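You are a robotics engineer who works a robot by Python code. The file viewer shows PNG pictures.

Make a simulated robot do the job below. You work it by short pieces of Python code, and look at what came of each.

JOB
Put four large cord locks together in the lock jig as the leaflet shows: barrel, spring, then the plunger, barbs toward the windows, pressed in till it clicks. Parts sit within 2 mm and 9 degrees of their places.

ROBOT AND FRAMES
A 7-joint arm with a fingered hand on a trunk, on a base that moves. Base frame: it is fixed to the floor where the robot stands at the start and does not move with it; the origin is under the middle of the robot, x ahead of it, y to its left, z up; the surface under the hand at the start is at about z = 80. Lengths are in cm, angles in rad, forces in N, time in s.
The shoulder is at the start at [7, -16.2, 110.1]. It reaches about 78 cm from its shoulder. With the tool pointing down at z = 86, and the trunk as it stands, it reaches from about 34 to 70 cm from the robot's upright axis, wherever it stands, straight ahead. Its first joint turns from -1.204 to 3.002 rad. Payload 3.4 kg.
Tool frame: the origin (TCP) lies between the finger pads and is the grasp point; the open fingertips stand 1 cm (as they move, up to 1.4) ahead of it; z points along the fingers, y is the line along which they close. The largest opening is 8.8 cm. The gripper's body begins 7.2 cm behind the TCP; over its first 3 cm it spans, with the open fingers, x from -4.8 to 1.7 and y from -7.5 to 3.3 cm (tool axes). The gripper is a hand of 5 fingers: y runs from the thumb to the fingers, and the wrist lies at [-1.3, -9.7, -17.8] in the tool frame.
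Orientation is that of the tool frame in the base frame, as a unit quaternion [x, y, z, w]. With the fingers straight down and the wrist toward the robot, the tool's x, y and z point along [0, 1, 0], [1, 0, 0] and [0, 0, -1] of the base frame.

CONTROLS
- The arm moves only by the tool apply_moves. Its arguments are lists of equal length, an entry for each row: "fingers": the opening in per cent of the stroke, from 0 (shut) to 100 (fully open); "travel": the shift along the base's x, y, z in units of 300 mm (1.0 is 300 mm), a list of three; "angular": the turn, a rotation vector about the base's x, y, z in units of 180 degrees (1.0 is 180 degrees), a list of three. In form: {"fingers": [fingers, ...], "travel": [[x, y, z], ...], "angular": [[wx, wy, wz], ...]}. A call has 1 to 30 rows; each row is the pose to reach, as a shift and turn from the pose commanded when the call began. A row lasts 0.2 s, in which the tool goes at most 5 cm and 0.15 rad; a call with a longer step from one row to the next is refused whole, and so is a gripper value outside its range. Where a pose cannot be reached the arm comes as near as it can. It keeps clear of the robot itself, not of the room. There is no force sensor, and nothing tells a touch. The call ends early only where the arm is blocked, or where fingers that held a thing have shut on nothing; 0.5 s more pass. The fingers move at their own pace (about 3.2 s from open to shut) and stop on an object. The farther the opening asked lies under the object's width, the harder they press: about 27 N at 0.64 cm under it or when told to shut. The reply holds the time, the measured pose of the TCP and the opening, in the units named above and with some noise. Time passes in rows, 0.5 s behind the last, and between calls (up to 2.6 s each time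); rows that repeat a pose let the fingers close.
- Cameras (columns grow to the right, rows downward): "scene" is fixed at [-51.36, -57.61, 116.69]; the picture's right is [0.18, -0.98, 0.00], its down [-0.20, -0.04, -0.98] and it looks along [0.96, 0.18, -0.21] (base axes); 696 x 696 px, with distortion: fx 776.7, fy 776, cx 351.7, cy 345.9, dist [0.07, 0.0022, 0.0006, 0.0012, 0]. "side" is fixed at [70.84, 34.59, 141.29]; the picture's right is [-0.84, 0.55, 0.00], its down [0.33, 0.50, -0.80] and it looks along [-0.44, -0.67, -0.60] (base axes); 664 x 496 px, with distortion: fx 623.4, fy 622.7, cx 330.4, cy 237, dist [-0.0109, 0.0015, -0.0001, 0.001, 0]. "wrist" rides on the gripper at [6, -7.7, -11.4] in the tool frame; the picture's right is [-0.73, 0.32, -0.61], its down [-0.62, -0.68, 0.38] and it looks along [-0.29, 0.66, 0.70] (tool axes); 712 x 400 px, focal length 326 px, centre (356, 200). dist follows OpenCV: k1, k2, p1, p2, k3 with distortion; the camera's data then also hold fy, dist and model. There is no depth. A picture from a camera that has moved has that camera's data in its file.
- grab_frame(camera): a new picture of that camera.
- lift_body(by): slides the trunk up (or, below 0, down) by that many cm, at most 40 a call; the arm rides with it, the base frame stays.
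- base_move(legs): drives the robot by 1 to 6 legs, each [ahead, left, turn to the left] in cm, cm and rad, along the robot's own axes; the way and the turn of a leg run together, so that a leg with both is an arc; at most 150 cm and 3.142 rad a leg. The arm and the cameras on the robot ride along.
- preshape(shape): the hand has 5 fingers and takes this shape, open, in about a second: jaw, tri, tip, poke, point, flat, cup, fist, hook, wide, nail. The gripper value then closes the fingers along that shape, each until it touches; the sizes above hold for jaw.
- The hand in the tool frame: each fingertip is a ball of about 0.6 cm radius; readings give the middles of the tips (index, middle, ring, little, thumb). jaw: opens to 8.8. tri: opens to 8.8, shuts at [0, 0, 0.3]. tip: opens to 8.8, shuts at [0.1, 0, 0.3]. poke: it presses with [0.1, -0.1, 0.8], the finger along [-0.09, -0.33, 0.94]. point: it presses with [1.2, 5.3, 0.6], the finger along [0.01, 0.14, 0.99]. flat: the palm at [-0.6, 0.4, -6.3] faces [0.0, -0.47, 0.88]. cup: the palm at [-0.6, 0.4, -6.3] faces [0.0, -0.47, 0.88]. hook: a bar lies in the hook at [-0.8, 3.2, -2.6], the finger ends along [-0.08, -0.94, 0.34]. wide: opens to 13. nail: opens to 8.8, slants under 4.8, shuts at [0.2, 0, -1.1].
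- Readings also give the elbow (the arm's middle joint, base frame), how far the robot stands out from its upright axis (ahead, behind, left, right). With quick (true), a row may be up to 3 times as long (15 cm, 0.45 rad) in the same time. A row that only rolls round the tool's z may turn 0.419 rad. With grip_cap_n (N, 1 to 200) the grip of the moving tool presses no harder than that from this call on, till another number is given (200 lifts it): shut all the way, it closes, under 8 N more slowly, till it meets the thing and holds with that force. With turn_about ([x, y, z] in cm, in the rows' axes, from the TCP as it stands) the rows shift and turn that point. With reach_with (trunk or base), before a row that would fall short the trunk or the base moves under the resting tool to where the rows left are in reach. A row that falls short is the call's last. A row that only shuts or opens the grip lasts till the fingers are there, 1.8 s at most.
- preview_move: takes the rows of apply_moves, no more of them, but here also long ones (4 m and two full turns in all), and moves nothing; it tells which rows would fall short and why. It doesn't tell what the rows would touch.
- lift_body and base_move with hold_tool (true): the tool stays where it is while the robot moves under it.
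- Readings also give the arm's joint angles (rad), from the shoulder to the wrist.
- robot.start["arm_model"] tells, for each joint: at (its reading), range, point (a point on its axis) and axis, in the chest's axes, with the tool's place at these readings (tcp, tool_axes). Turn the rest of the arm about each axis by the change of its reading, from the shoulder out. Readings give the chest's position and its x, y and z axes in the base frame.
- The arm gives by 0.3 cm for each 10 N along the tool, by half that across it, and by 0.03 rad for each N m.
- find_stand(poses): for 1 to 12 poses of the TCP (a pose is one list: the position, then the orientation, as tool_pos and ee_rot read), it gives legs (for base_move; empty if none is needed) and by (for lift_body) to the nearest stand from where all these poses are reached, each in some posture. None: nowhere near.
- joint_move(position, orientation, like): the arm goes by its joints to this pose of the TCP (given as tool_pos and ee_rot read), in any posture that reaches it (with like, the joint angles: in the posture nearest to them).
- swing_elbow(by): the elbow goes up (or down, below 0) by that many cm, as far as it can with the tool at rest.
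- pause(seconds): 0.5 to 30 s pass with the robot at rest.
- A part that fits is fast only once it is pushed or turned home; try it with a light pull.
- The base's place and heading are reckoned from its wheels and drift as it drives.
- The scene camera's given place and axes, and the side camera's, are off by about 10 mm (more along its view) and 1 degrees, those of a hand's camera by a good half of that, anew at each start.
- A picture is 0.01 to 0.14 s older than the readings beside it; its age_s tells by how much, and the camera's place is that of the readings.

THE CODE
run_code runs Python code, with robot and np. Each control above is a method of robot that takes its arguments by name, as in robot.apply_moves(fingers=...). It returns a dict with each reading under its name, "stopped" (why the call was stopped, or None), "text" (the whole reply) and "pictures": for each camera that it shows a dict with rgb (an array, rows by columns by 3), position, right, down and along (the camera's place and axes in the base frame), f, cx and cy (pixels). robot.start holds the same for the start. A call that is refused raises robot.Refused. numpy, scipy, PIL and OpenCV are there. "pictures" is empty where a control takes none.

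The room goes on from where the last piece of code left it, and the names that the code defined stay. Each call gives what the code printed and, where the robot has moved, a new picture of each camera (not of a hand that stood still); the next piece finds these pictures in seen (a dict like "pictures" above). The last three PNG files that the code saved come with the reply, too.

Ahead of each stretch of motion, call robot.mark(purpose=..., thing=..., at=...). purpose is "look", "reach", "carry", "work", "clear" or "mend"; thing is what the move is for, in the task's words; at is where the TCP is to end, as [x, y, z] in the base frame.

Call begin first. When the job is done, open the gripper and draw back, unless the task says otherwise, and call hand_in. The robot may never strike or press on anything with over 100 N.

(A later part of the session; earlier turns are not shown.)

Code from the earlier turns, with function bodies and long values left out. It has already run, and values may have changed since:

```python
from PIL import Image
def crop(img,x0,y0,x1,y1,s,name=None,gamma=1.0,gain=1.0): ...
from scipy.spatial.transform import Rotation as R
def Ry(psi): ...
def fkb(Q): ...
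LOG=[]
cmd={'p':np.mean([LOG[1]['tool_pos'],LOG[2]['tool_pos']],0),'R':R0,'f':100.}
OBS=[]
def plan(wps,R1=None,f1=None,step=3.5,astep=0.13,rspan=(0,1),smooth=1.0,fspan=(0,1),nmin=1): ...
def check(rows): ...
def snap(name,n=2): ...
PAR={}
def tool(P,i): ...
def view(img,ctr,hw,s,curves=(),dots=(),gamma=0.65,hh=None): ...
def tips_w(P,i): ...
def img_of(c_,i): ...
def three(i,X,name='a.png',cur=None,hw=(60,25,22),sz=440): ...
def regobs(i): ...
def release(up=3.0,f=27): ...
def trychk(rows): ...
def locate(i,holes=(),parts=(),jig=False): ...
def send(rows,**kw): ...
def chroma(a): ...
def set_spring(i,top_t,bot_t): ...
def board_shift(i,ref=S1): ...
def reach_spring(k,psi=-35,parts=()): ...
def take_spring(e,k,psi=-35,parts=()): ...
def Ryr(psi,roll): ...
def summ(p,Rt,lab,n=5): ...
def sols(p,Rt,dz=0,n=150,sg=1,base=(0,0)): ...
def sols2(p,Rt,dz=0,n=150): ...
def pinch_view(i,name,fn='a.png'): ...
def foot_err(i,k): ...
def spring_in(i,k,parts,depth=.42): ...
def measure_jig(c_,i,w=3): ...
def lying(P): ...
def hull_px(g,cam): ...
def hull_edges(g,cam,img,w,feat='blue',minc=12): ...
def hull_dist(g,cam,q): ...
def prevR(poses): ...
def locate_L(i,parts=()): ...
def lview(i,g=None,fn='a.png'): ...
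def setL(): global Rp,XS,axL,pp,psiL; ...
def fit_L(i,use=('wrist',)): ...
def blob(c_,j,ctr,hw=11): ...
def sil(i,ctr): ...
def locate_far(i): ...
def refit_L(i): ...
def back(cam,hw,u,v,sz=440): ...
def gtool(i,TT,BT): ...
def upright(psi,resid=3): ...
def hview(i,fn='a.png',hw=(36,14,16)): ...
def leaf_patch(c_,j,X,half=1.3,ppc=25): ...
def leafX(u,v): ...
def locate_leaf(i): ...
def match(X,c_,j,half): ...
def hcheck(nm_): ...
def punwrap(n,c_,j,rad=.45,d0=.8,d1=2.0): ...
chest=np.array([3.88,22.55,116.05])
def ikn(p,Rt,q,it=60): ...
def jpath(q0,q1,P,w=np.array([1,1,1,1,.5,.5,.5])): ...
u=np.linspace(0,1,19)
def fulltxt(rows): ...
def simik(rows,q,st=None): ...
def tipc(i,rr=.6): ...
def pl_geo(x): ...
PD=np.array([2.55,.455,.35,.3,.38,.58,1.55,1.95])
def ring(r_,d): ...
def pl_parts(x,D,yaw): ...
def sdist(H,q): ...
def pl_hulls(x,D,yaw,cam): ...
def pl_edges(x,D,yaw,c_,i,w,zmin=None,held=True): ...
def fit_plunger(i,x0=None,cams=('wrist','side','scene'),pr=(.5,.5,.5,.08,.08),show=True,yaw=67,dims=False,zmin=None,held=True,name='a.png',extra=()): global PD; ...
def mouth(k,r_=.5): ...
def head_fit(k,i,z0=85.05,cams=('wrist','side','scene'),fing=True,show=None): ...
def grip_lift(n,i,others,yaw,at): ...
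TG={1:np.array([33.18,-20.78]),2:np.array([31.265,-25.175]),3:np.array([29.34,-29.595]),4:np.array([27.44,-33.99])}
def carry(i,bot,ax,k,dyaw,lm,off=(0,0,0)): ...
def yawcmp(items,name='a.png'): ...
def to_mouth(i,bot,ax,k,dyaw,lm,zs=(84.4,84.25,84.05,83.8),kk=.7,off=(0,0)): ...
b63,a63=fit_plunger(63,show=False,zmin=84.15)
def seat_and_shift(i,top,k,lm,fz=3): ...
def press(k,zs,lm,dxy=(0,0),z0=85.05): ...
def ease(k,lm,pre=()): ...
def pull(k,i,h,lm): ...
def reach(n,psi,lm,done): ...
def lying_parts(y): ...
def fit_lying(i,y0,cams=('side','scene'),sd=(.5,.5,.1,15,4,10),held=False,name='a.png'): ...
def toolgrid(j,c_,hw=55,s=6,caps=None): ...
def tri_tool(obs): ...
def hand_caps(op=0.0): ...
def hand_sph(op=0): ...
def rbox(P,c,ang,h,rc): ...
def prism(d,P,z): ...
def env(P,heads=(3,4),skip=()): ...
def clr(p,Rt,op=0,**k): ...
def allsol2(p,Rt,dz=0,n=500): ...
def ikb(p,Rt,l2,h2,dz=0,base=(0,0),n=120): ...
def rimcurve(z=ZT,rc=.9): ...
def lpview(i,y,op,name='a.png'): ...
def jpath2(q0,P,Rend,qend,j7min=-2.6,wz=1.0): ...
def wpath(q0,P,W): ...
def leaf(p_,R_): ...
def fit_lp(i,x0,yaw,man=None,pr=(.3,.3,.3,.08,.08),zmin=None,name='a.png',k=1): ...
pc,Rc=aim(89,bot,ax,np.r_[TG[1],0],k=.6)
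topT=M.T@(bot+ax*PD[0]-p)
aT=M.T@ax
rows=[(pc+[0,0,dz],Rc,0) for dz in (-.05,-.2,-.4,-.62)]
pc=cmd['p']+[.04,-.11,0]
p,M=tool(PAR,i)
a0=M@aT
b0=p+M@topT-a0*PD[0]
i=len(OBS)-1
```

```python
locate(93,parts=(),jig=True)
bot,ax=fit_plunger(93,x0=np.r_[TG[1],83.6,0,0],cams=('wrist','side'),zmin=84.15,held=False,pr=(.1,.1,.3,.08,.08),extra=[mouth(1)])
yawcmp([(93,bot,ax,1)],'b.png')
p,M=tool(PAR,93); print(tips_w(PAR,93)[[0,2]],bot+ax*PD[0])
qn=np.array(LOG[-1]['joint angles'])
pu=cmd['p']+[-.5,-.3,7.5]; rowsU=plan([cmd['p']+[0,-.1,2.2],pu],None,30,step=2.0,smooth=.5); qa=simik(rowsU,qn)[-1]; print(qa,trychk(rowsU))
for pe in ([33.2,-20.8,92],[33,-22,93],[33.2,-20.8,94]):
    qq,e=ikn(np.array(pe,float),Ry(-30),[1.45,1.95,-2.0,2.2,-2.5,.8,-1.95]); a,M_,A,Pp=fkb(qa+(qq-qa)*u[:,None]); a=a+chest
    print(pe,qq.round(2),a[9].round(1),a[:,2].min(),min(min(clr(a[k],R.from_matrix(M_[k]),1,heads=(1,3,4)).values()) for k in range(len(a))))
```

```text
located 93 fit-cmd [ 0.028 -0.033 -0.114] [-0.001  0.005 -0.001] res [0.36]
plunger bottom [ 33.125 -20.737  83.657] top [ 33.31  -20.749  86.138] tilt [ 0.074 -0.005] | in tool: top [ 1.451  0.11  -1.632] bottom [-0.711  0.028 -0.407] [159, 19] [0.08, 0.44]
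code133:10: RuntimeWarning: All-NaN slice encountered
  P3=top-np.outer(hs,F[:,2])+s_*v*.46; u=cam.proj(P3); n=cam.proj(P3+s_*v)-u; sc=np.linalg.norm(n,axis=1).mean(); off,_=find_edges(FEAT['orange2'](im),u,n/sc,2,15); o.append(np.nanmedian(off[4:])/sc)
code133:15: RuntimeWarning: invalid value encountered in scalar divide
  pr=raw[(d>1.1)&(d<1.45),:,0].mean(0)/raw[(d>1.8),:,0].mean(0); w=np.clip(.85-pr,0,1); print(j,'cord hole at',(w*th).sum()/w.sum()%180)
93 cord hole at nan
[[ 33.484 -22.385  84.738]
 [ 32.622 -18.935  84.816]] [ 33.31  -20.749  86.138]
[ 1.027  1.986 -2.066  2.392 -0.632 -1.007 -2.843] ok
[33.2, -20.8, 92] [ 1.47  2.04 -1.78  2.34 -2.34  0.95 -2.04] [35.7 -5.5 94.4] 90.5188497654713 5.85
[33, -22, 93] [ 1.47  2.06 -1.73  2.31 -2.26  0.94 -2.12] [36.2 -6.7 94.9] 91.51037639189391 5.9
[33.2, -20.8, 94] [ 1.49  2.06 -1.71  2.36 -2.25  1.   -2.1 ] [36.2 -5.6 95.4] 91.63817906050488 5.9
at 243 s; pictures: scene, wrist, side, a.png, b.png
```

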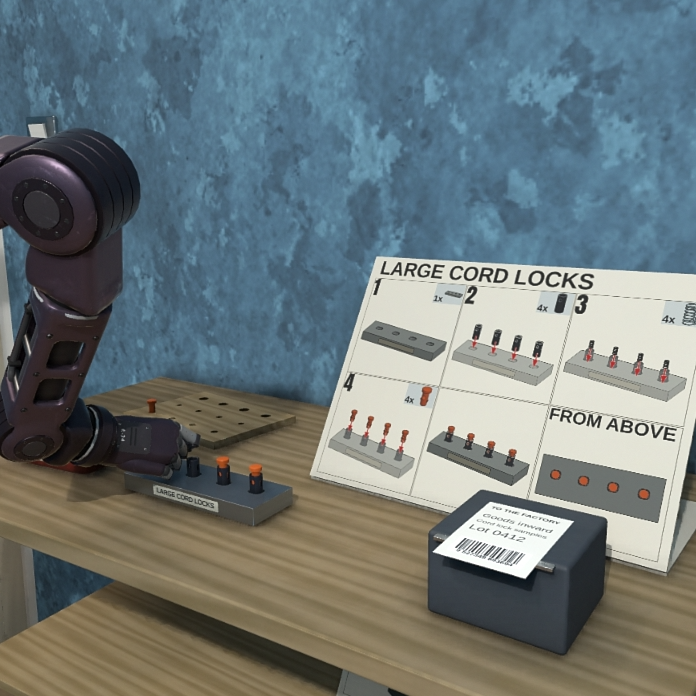

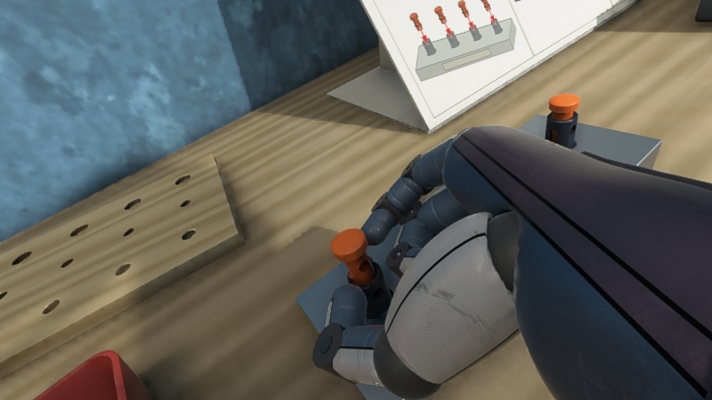

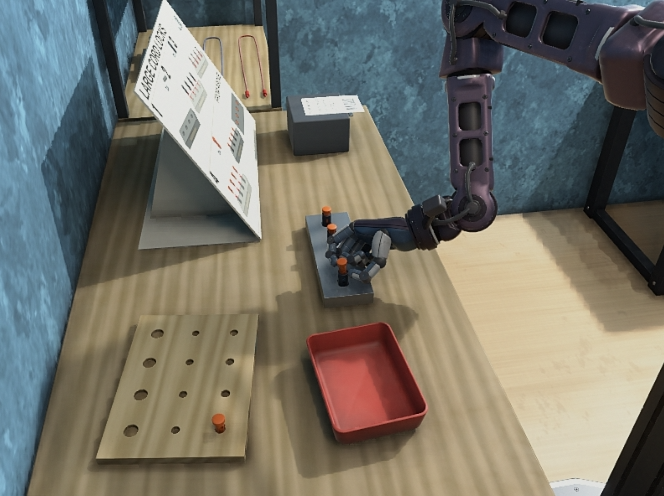

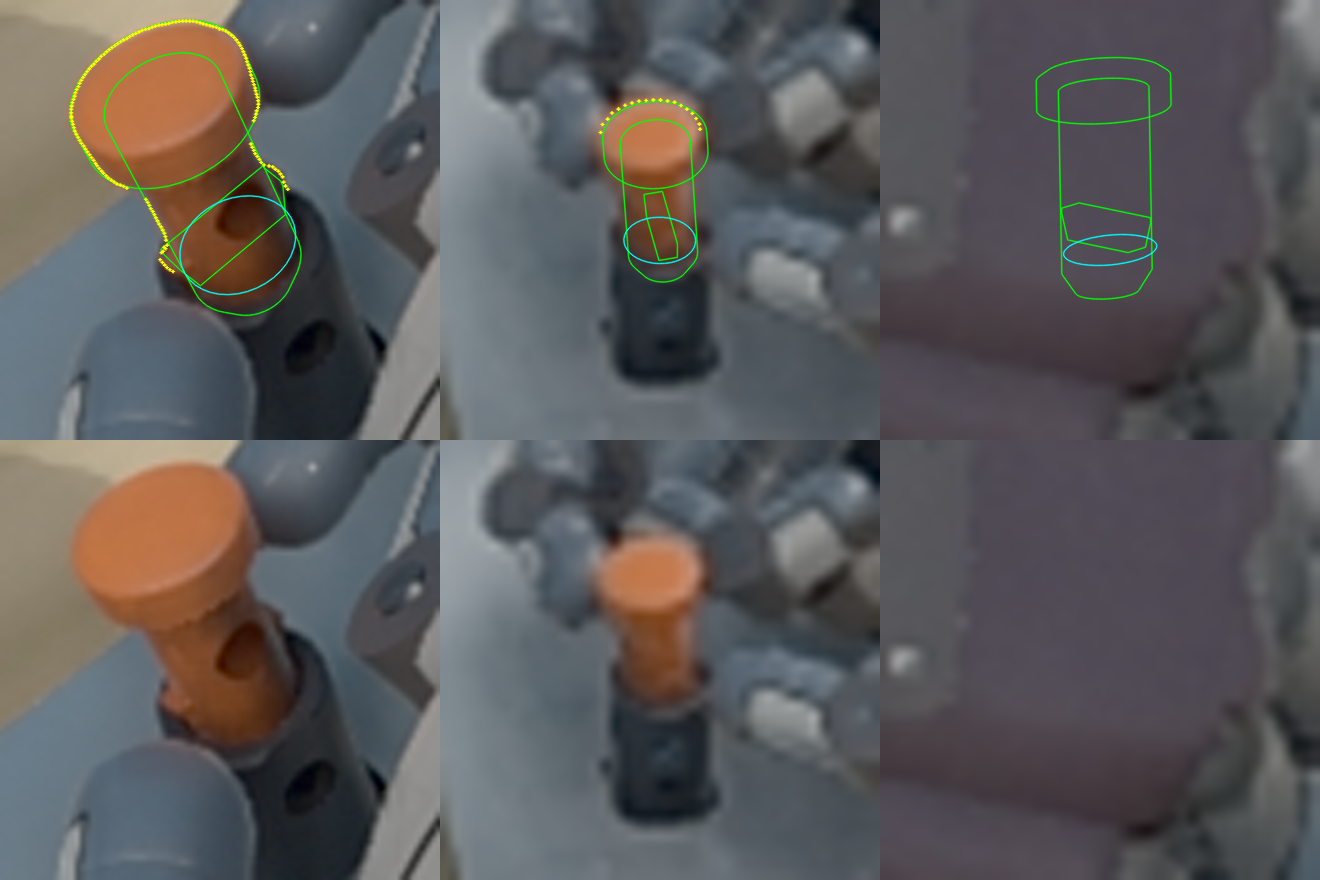

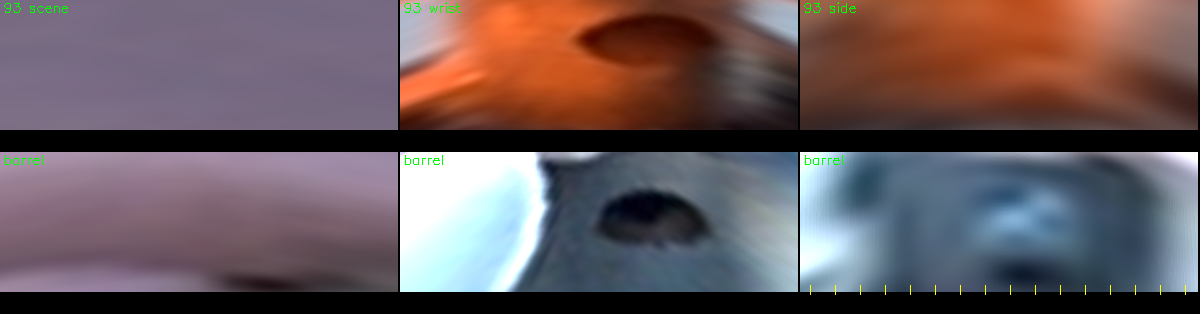

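```python
robot.mark(purpose='clear',thing='plunger',at=[float(a) for a in pu])
check(rowsU); r=send(rowsU)
pe=np.array([33.2,-20.8,92.]); qq,e=ikn(pe,Ry(-30),[1.5,1.95,-2.0,2.2,-2.5,.8,-1.95])
qa=np.array(r['joint angles']); a,M_,A,Pp=fkb(qa+(qq-qa)*u[:,None]); a=a+chest
assert min(min(clr(a[k],R.from_matrix(M_[k]),1,heads=(1,3,4)).values()) for k in range(len(a)))>4.5
robot.mark(purpose='reach',thing='plunger',at=[33.2,-20.8,87.2])
r=robot.joint_move(position=[float(v) for v in pe],orientation=[float(v) for v in Ry(-30).as_quat()],like=[float(v) for v in qq]); print(r['tool_pos'],r['joint angles'],r['stopped'])
cmd.update(p=pe.copy(),R=Ry(-30)); r['cmd']=dict(cmd); LOG.append(r)
assert not r['stopped'] and np.linalg.norm(np.array(r['tool_pos'])-pe)<1
r=robot.preshape(shape='tri'); cmd['f']=100; r['cmd']=dict(cmd); LOG.append(r)
snap('above lock 1',4); i=len(OBS)-1; regobs(i); locate(i,parts=('BJ2',),jig=True)
bot,ax=fit_plunger(i,x0=np.r_[bot,ax[:2]],zmin=84.15,held=False,pr=(.1,.1,.3,.08,.08),extra=[mouth(1)])
yawcmp([(63,b63,a63,4),(i,bot,ax,1)],'b.png')
```

```text
t 244.3 stop None cmd [ 33.31  -20.831  91.638] err [-0.06  -0.059  0.142] rot [ 0.001  0.003 -0.001] gap 2.62 tips [[0.14, 1.9, -0.99], [-0.73, -0.35, -3.91], [0.24, -1.93, -1.17]] q [ 0.92  1.95 -2.    2.39 -0.65 -1.06 -2.79]
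[33.31, -20.85, 92.12] [1.365, 2.026, -1.724, 2.349, -2.37, 0.913, -1.976] None
94 above lock 1 tcp from cam - cmd [ 0.014 -0.138  0.03 ] [-0.004 -0.004  0.004]
located 94 fit-cmd [ 0.002 -0.1   -0.11 ] [-0.002 -0.003  0.001] res [0.18, 0.33, 0.12, 0.06]
plunger bottom [ 33.11  -20.77   83.706] top [ 33.324 -20.809  86.183] tilt [ 0.086 -0.015] | in tool: top [0.141 0.037 5.707] bottom [ 0.067 -0.177  8.183] [87, 19, 41] [0.08, 0.27, 0.12]
63 cord hole at 160.43961645280024
94 cord hole at 169.32702043873337
at 253 s; pictures: scene, wrist, side, a.png, b.png
```

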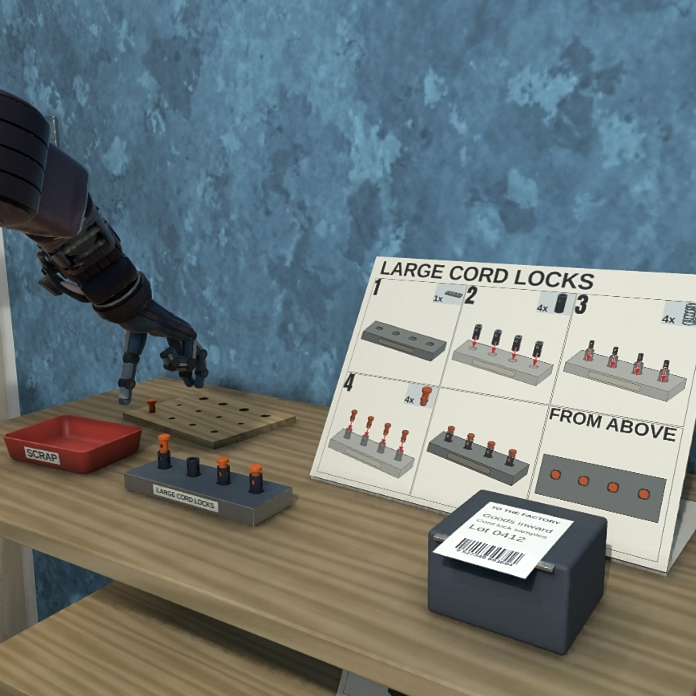

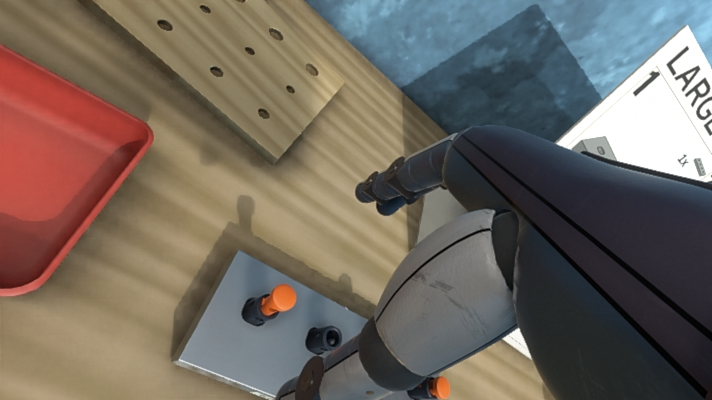

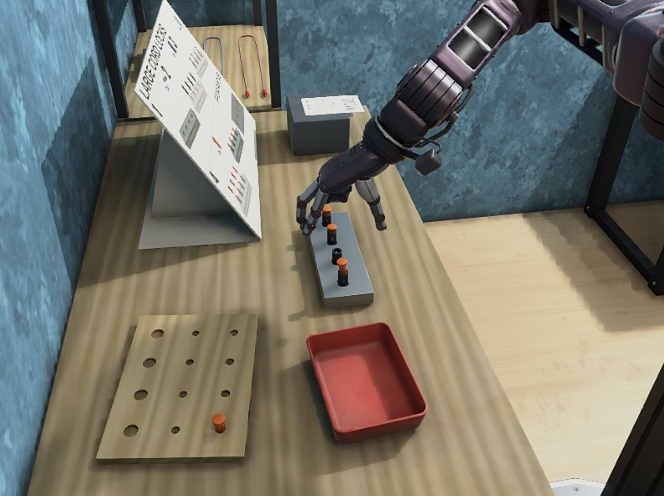

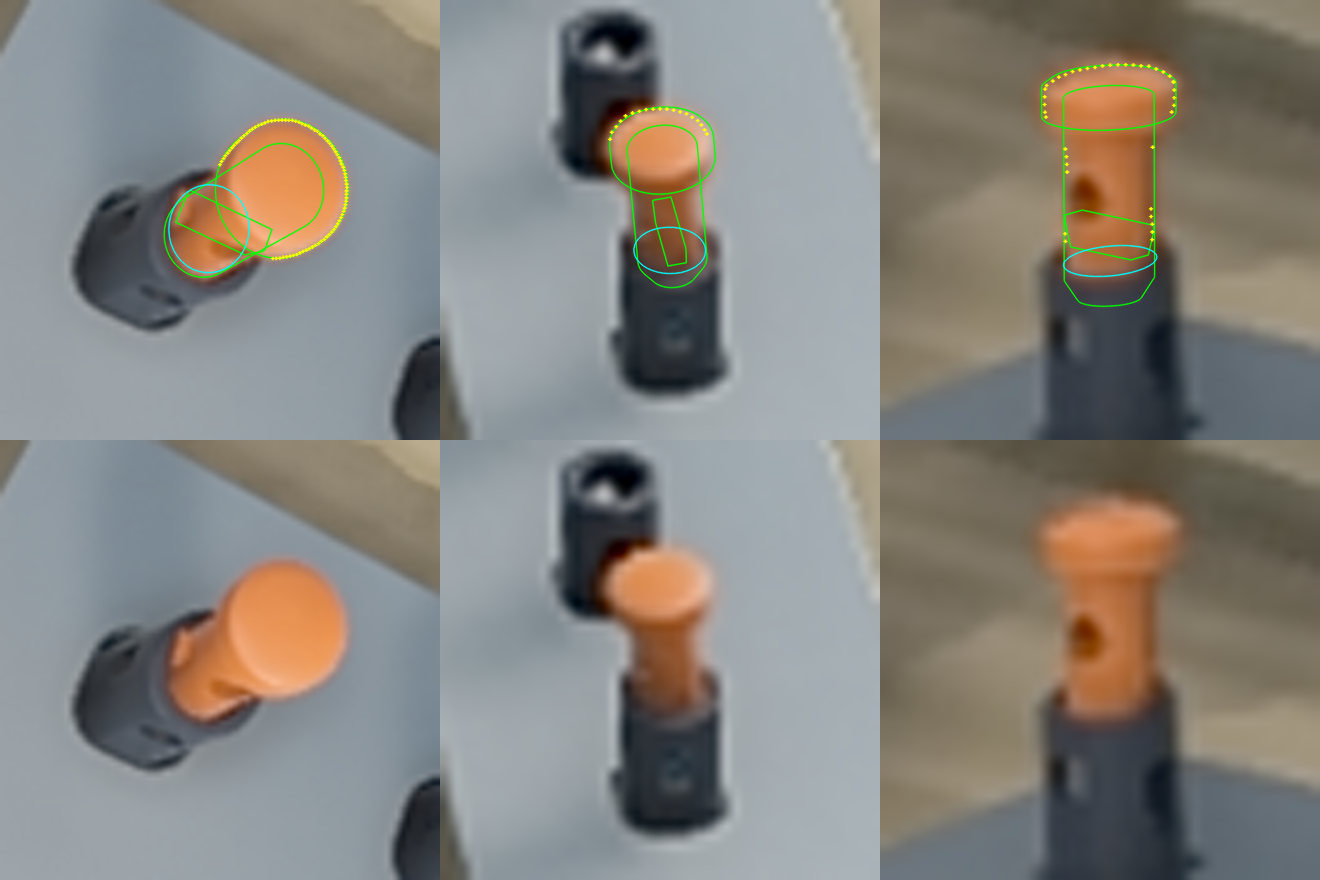

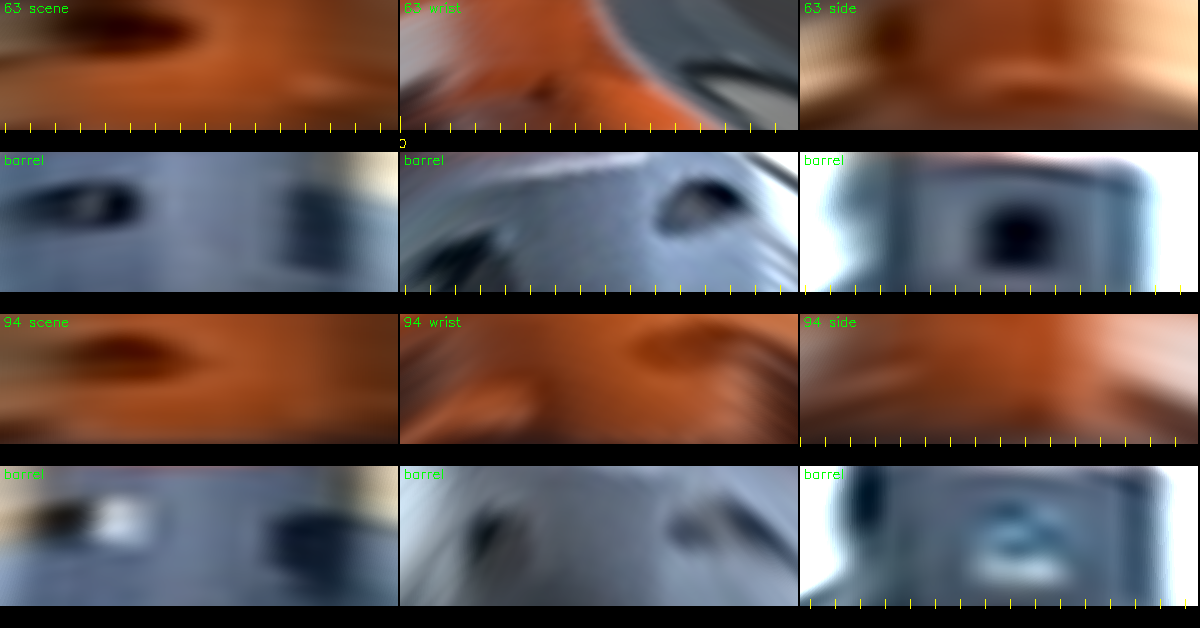

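```python
Rp=Ry(-30); ph=np.array([33.26,-20.79,87.45])-Rp.apply([0,.15,0])-np.array([0,-.07,0])
robot.mark(purpose='reach',thing='plunger',at=[float(a) for a in ph])
rows=plan([ph],Rp,3,step=.6,fspan=(0,.05),nmin=13); check(rows); r=send(rows,grip_cap_n=20)
snap('above head',4); i=len(OBS)-1; regobs(i); locate(i,parts=('BJ1',),jig=True)
print(tips_w(PAR,i)); h=head_fit(1,i,86.15); p,M=tool(PAR,i); print('head in tool',M.T@(h-p))
three(i,np.r_[TG[1],85.2],hw=(44,22,20));
```

```text
t 256.4 stop None cmd [ 33.13  -20.645  87.45 ] err [ 0.1    0.045 -0.03 ] rot [-0.001 -0.003  0.   ] gap 3.44 tips [[0.72, 4.0, 0.41], [-0.79, 0.76, 0.32], [0.01, -1.94, 0.18]] q [ 1.37  1.96 -1.91  2.3  -2.59  0.83 -1.82]
95 above head tcp from cam - cmd [ 0.019 -0.12   0.012] [-0.004 -0.002  0.004]
located 95 fit-cmd [ 0.042 -0.048 -0.135] [-0.002 -0.002  0.002] res [0.22, 0.06, 0.06, 1.11]
[[ 36.999 -22.064  86.917]
 [ 33.438 -21.758  86.998]
 [ 31.495 -19.718  87.128]]
head 1 obs 95 top [ 33.343 -20.781  86.115] {'wrist': 125, 'side': 37, 'scene': 38}
head in tool [0.01  0.188 1.2  ]
at 258 s; pictures: scene, wrist, side, a.png
```

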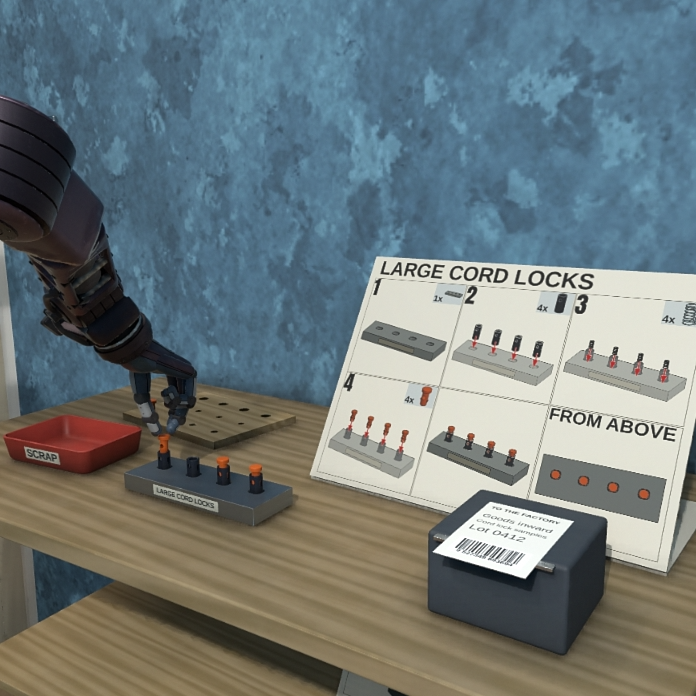

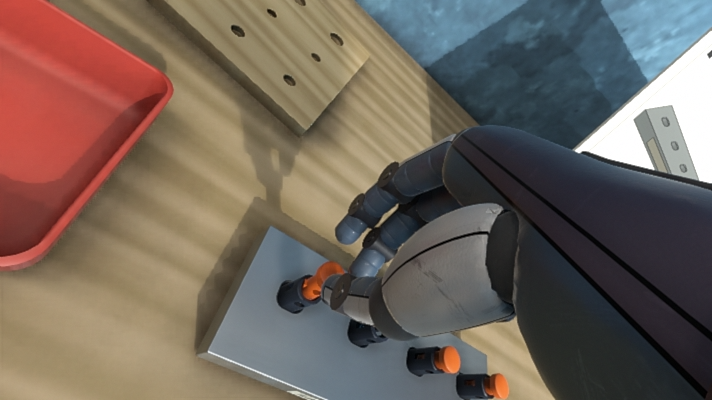

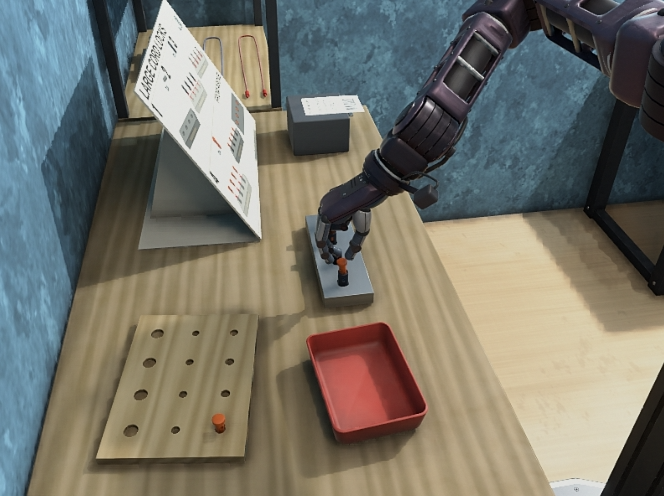

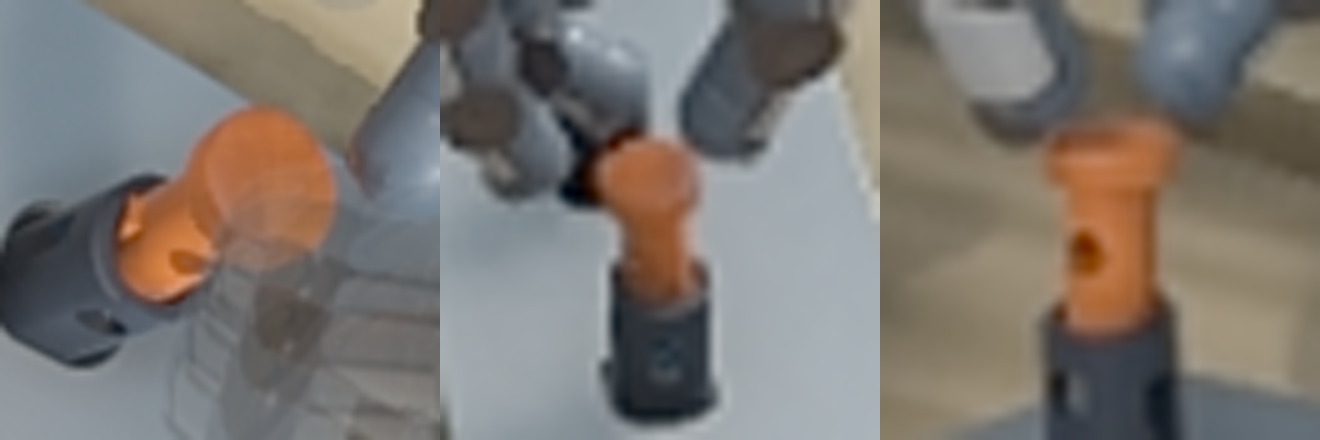

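```python
g=robot.grab_frame(camera='wrist'); print(g['text'][:600])
Image.fromarray(crop(g['pictures']['wrist']['rgb'],240,150,460,370,4,gamma=.7)).save('a.png')
```

```text
taken
at 258 s; pictures: a.png
```

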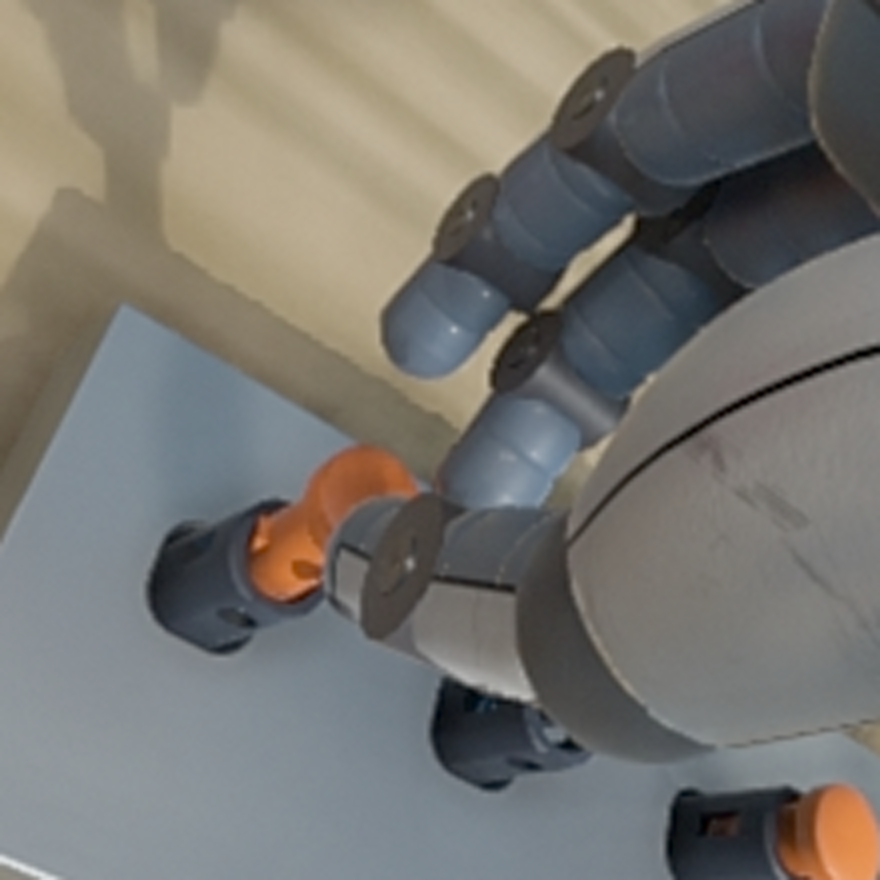

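```python
r=robot.pause(seconds=1.0); r['cmd']=dict(cmd); LOG.append(r); print(r['t'],r['finger_gap'],r['fingertips'])
snap('above head',2); i=len(OBS)-1; regobs(i); locate(i,parts=('BJ1',),jig=True)
three(i,np.r_[TG[1],85.8],hw=(60,26,24));
```

```text
258.8 0.3 [[0.71, 0.72, 0.43], [-0.69, 0.68, 0.35], [-2.11, -0.61, -4.58], [-2.98, -0.7, -5.21], [0.02, -0.74, 0.18]]
96 above head tcp from cam - cmd [ 0.019 -0.12   0.013] [-0.004 -0.002  0.004]
located 96 fit-cmd [ 0.04  -0.053 -0.112] [-0.002 -0.002  0.002] res [0.17, 0.1, 0.18, 0.95]
at 259 s; pictures: scene, wrist, side, a.png
```

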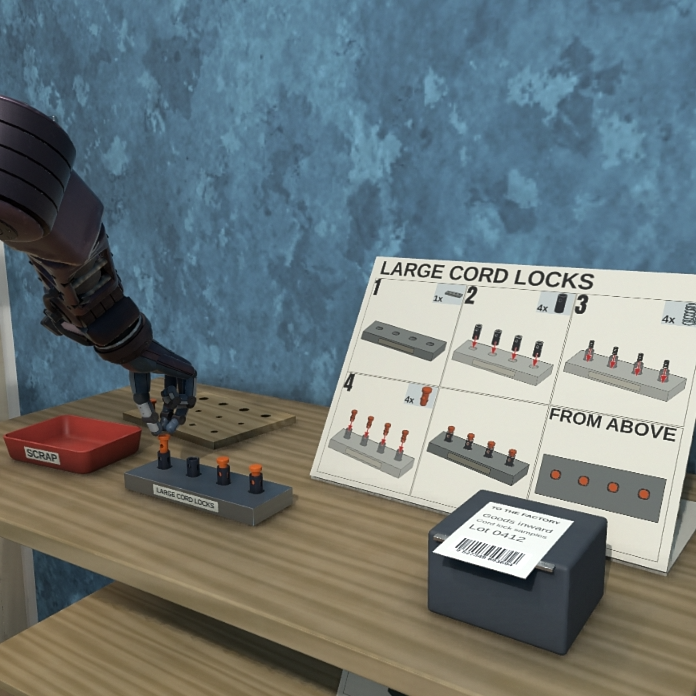

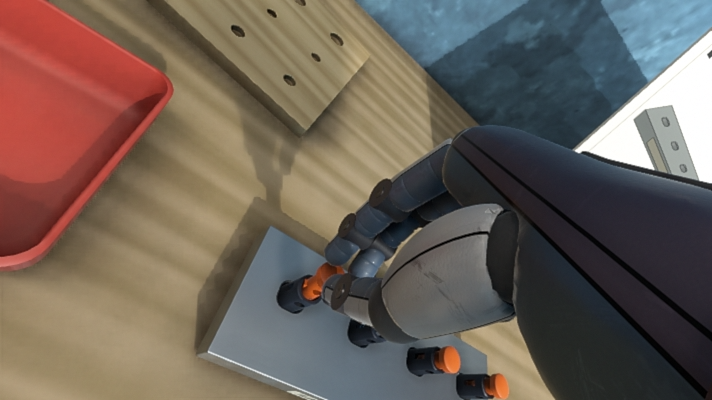

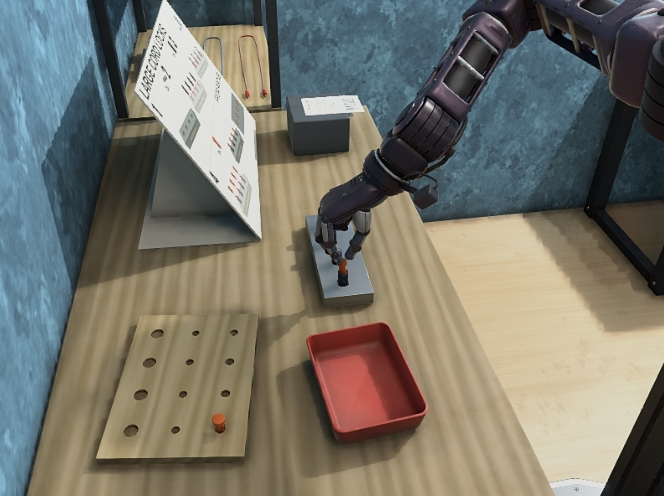

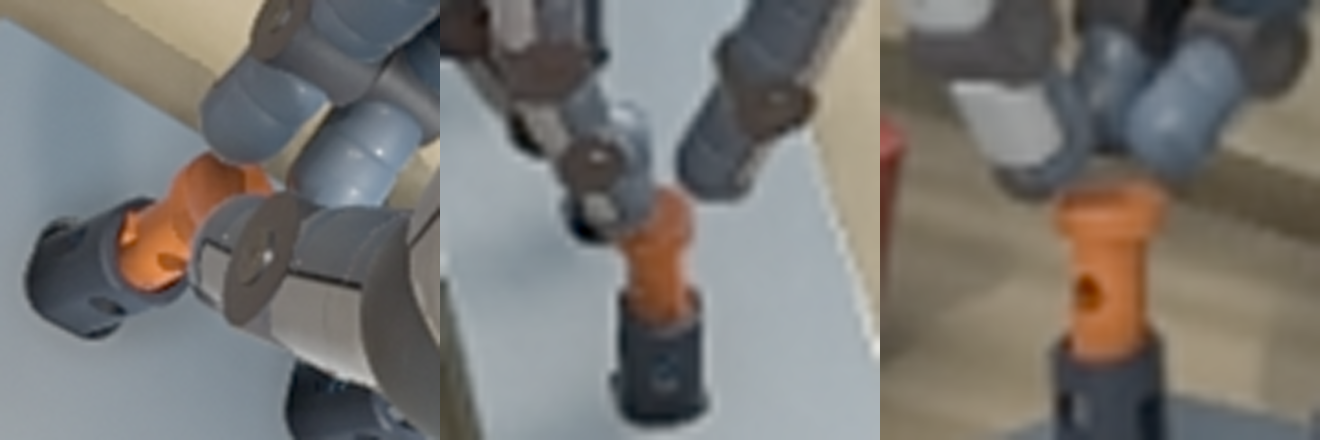

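```python
robot.mark(purpose='work',thing='plunger',at=[33.0,-20.65,85.7])
x0_,y0_=cmd['p'][:2]
r=send([(np.array([x0_+dx,y0_,z]),Rp,3) for dx,z in ((0,87.15),(-.03,86.9),(-.08,86.65),(-.13,86.4),(-.16,86.15))])
snap('half pressed',2); i=len(OBS)-1; regobs(i); locate(i,parts=(),jig=True)
Image.fromarray(np.vstack([three(q,np.r_[TG[1],84.6],name=None,hw=(44,22,20)) for q in (i-1,i)])).save('a.png')
p,M=tool(PAR,i); print('seat centre',p+M@[0,.17,0]); head_fit(1,i,85.7)
```

```text
t 260.4 stop None cmd [ 32.97  -20.645  86.15 ] err [ 0.03  -0.075  0.38 ] rot [-0.002 -0.008  0.003] gap 0.24 tips [[0.71, 0.72, 0.43], [-0.77, 0.55, 0.29], [-0.01, -0.92, 0.2]] q [ 1.37  1.95 -1.96  2.28 -2.64  0.81 -1.78]
97 half pressed tcp from cam - cmd [ 0.073 -0.076  0.263] [-0.005 -0.008  0.003]
located 97 fit-cmd [ 0.039 -0.13   0.185] [-0.004 -0.008  0.003] res [0.08, 0.11, 0.03]
seat centre [ 33.156 -20.859  86.336]
head 1 obs 97 top [ 33.065 -20.797  85.544] {'wrist': 23, 'side': 6, 'scene': 6}
at 261 s; pictures: scene, wrist, side, a.png
```

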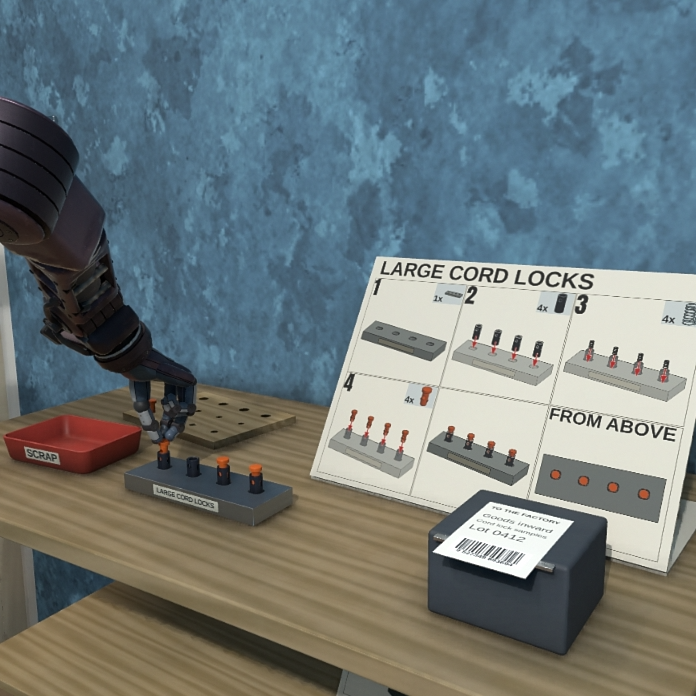

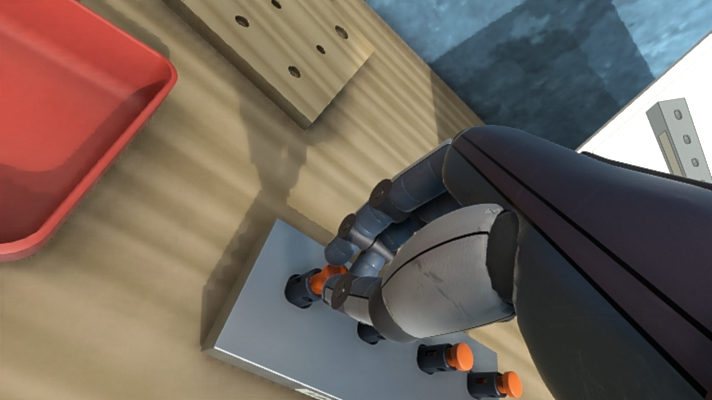

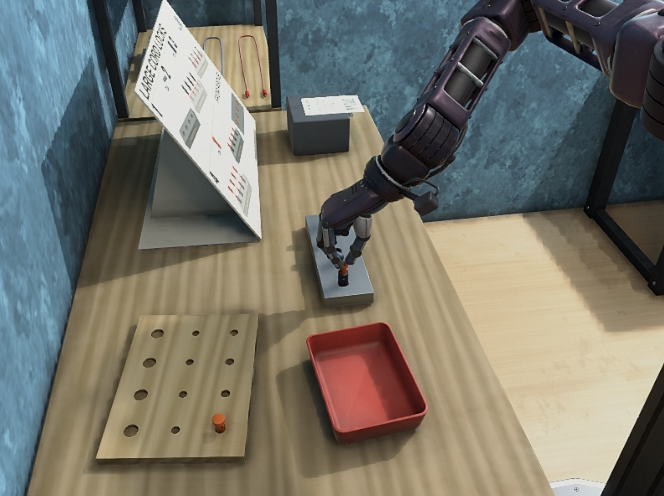

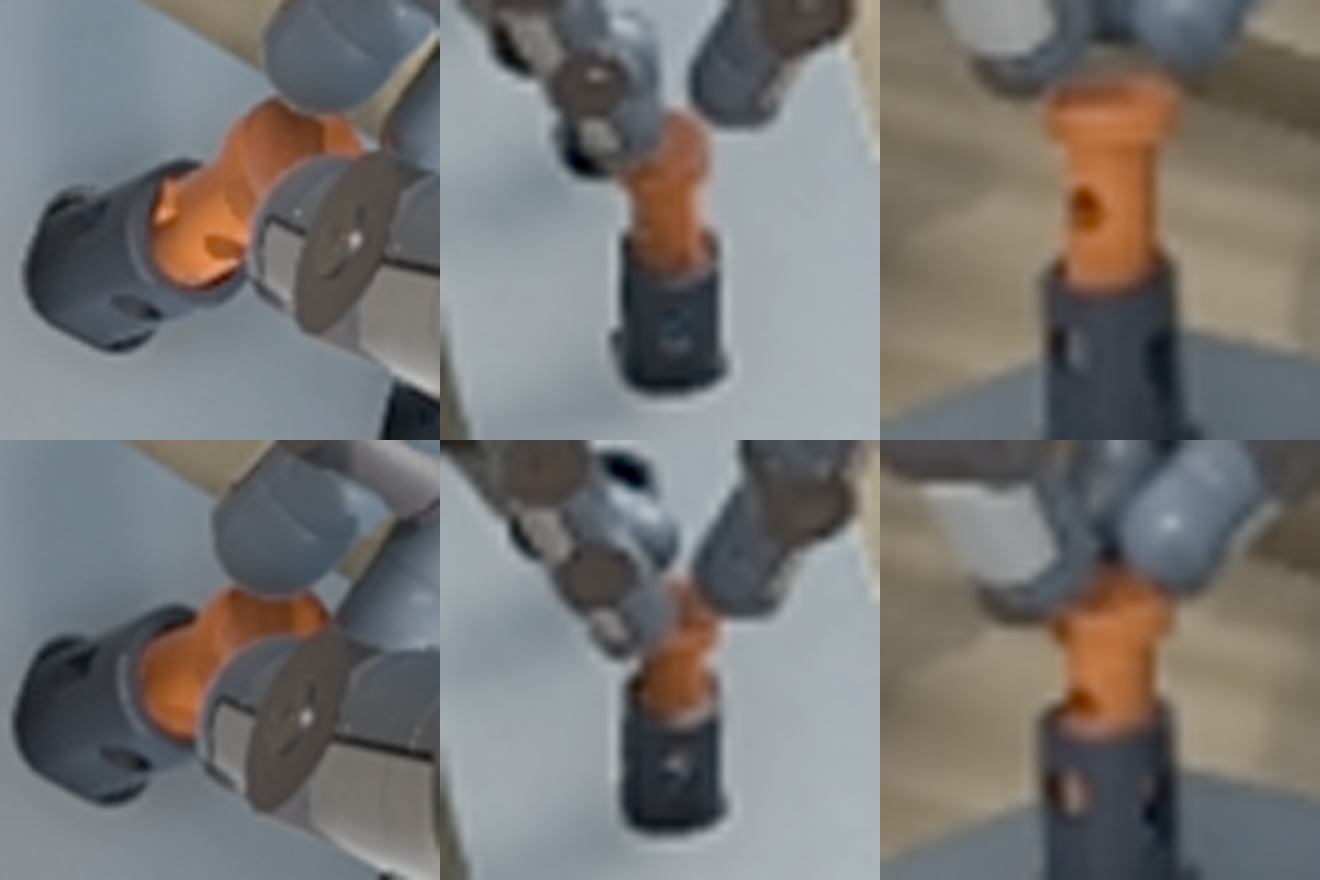

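```python
i=press(1,(85.9,85.65,85.4,85.2),(),(.05,0.02))
```

```text
t 262.1 stop None cmd [ 33.02  -20.625  85.2  ] err [ 0.15  -0.075  0.58 ] rot [-0.006 -0.01   0.   ] gap 0.21 tips [[0.71, 0.72, 0.43], [-0.7, 0.58, 0.21], [-0.03, -0.73, 0.27]] q [ 1.38  1.93 -1.98  2.27 -2.68  0.8  -1.74]
98 pressed tcp from cam - cmd [ 0.136 -0.068  0.577] [-0.008 -0.011  0.005]
located 98 fit-cmd [ 0.16  -0.123  0.394] [-0.007 -0.011  0.002] res [0.1, 1.08, 0.05]
head 1 obs 98 top [ 33.125 -20.757  84.969] {'wrist': 22, 'scene': 4}
at 262 s; pictures: scene, wrist, side, a.png
```

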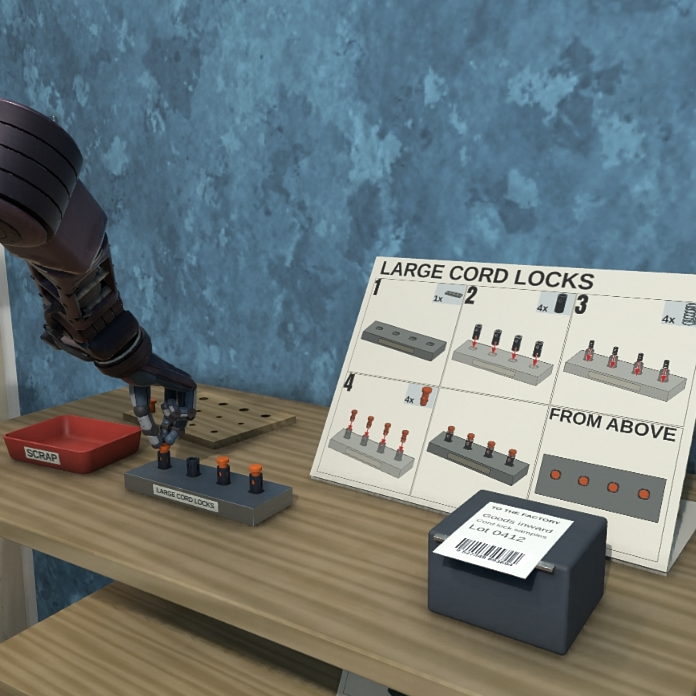

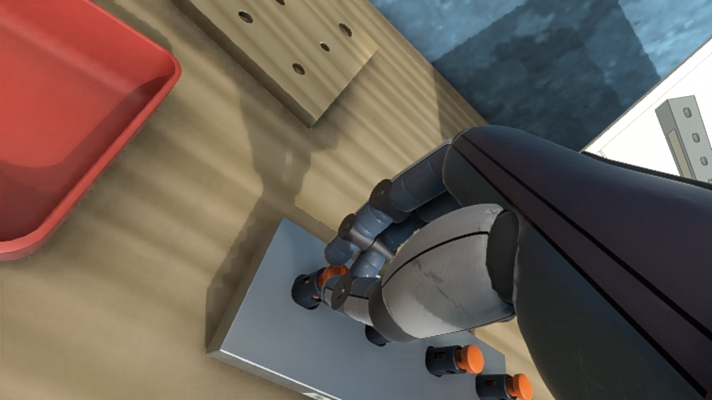

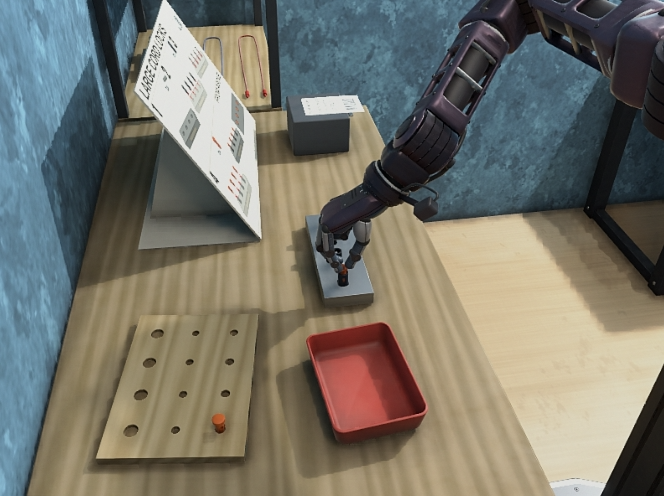

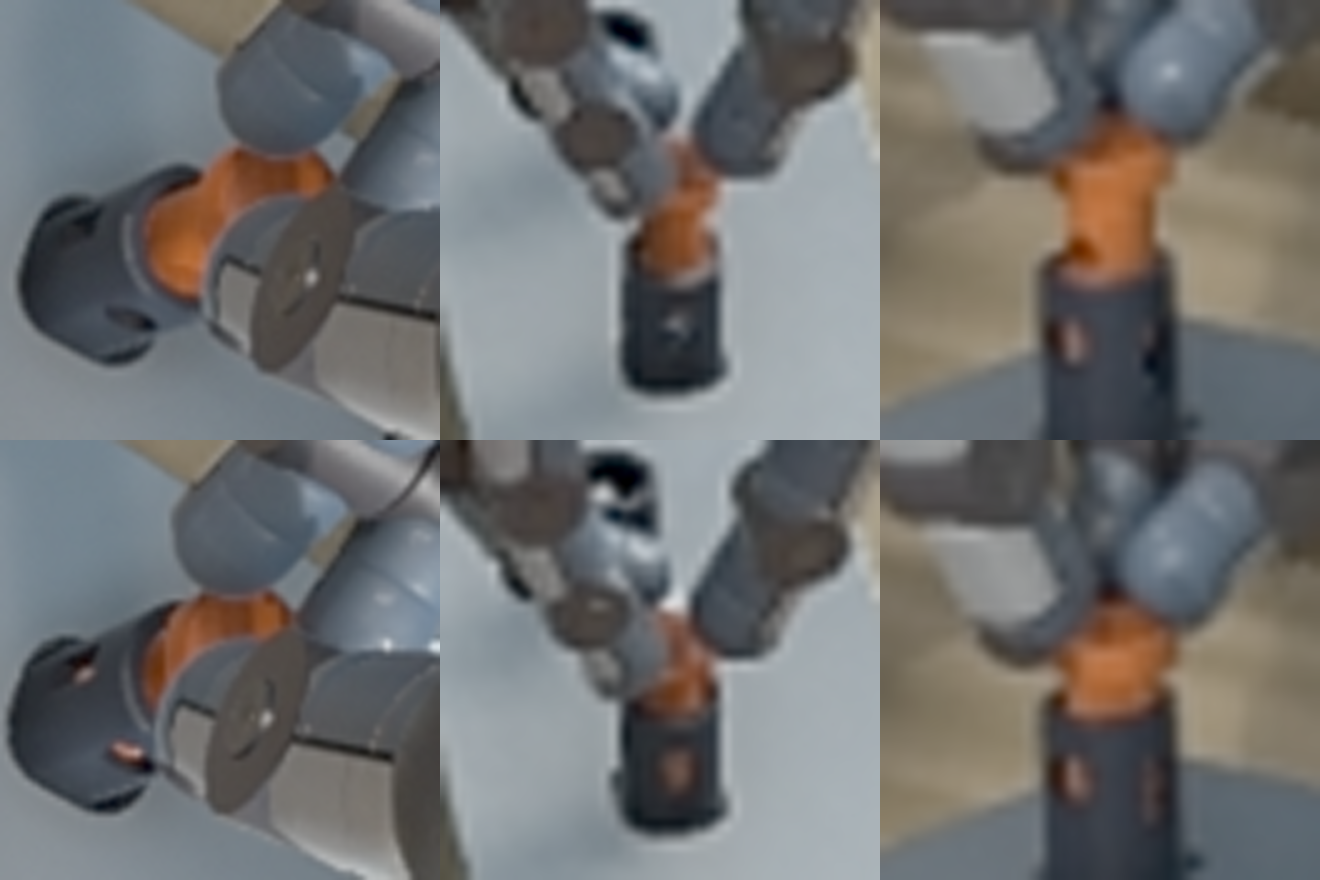

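```python
r=send([(cmd['p']+[0,0,-.15],cmd['R'],cmd['f'])])
i,h=ease(1,())
assert abs(h[2]-85.1)<.1
pg=pull(1,i,h,())
```

```text
t 263.0 stop None cmd [ 33.02  -20.625  85.05 ] err [ 0.18  -0.045  0.76 ] rot [-0.006 -0.013  0.003] gap 0.13 tips [[0.71, 0.72, 0.43], [-0.86, 0.53, 0.26], [-0.03, -0.73, 0.27]] q [ 1.38  1.93 -1.98  2.27 -2.68  0.81 -1.74]
t 264.6 stop None cmd [ 33.02  -20.625  85.12 ] err [ 0.1   -0.045 -0.01 ] rot [ 0.    -0.004  0.003] gap 1.77 tips [[0.67, 1.5, 0.42], [-0.72, 1.55, 0.28], [0.05, -1.56, 0.39]] q [ 1.41  1.92 -2.03  2.26 -2.69  0.8  -1.74]
99 eased tcp from cam - cmd [-0.076 -0.177 -0.091] [-0.002 -0.001  0.003]
located 99 fit-cmd [ 0.042 -0.122 -0.073] [-0.001 -0.003  0.003] res [0.04, 0.03, 0.07]
head 1 obs 99 top [ 33.16  -20.752  85.052] {'wrist': 112, 'side': 37, 'scene': 12}
head in tool [ 0.044  0.087 -0.005]
t 266.3 stop None cmd [ 33.026 -20.598  85.675] err [-0.136 -0.002 -0.105] rot [ 0.    -0.004  0.003] gap 0.91 tips [[0.7, 0.83, 0.34], [-0.62, 1.0, 0.3], [-0.02, -1.11, 0.18]] q [ 1.4   1.93 -2.01  2.27 -2.68  0.81 -1.76]
100 pull tcp from cam - cmd [-0.053 -0.054 -0.165] [-0.002 -0.003  0.002]
located 100 fit-cmd [-0.005 -0.017 -0.151] [-0.001 -0.004  0.002] res [0.05, 0.05, 0.05]
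at 267 s; pictures: scene, wrist, side, a.png
```

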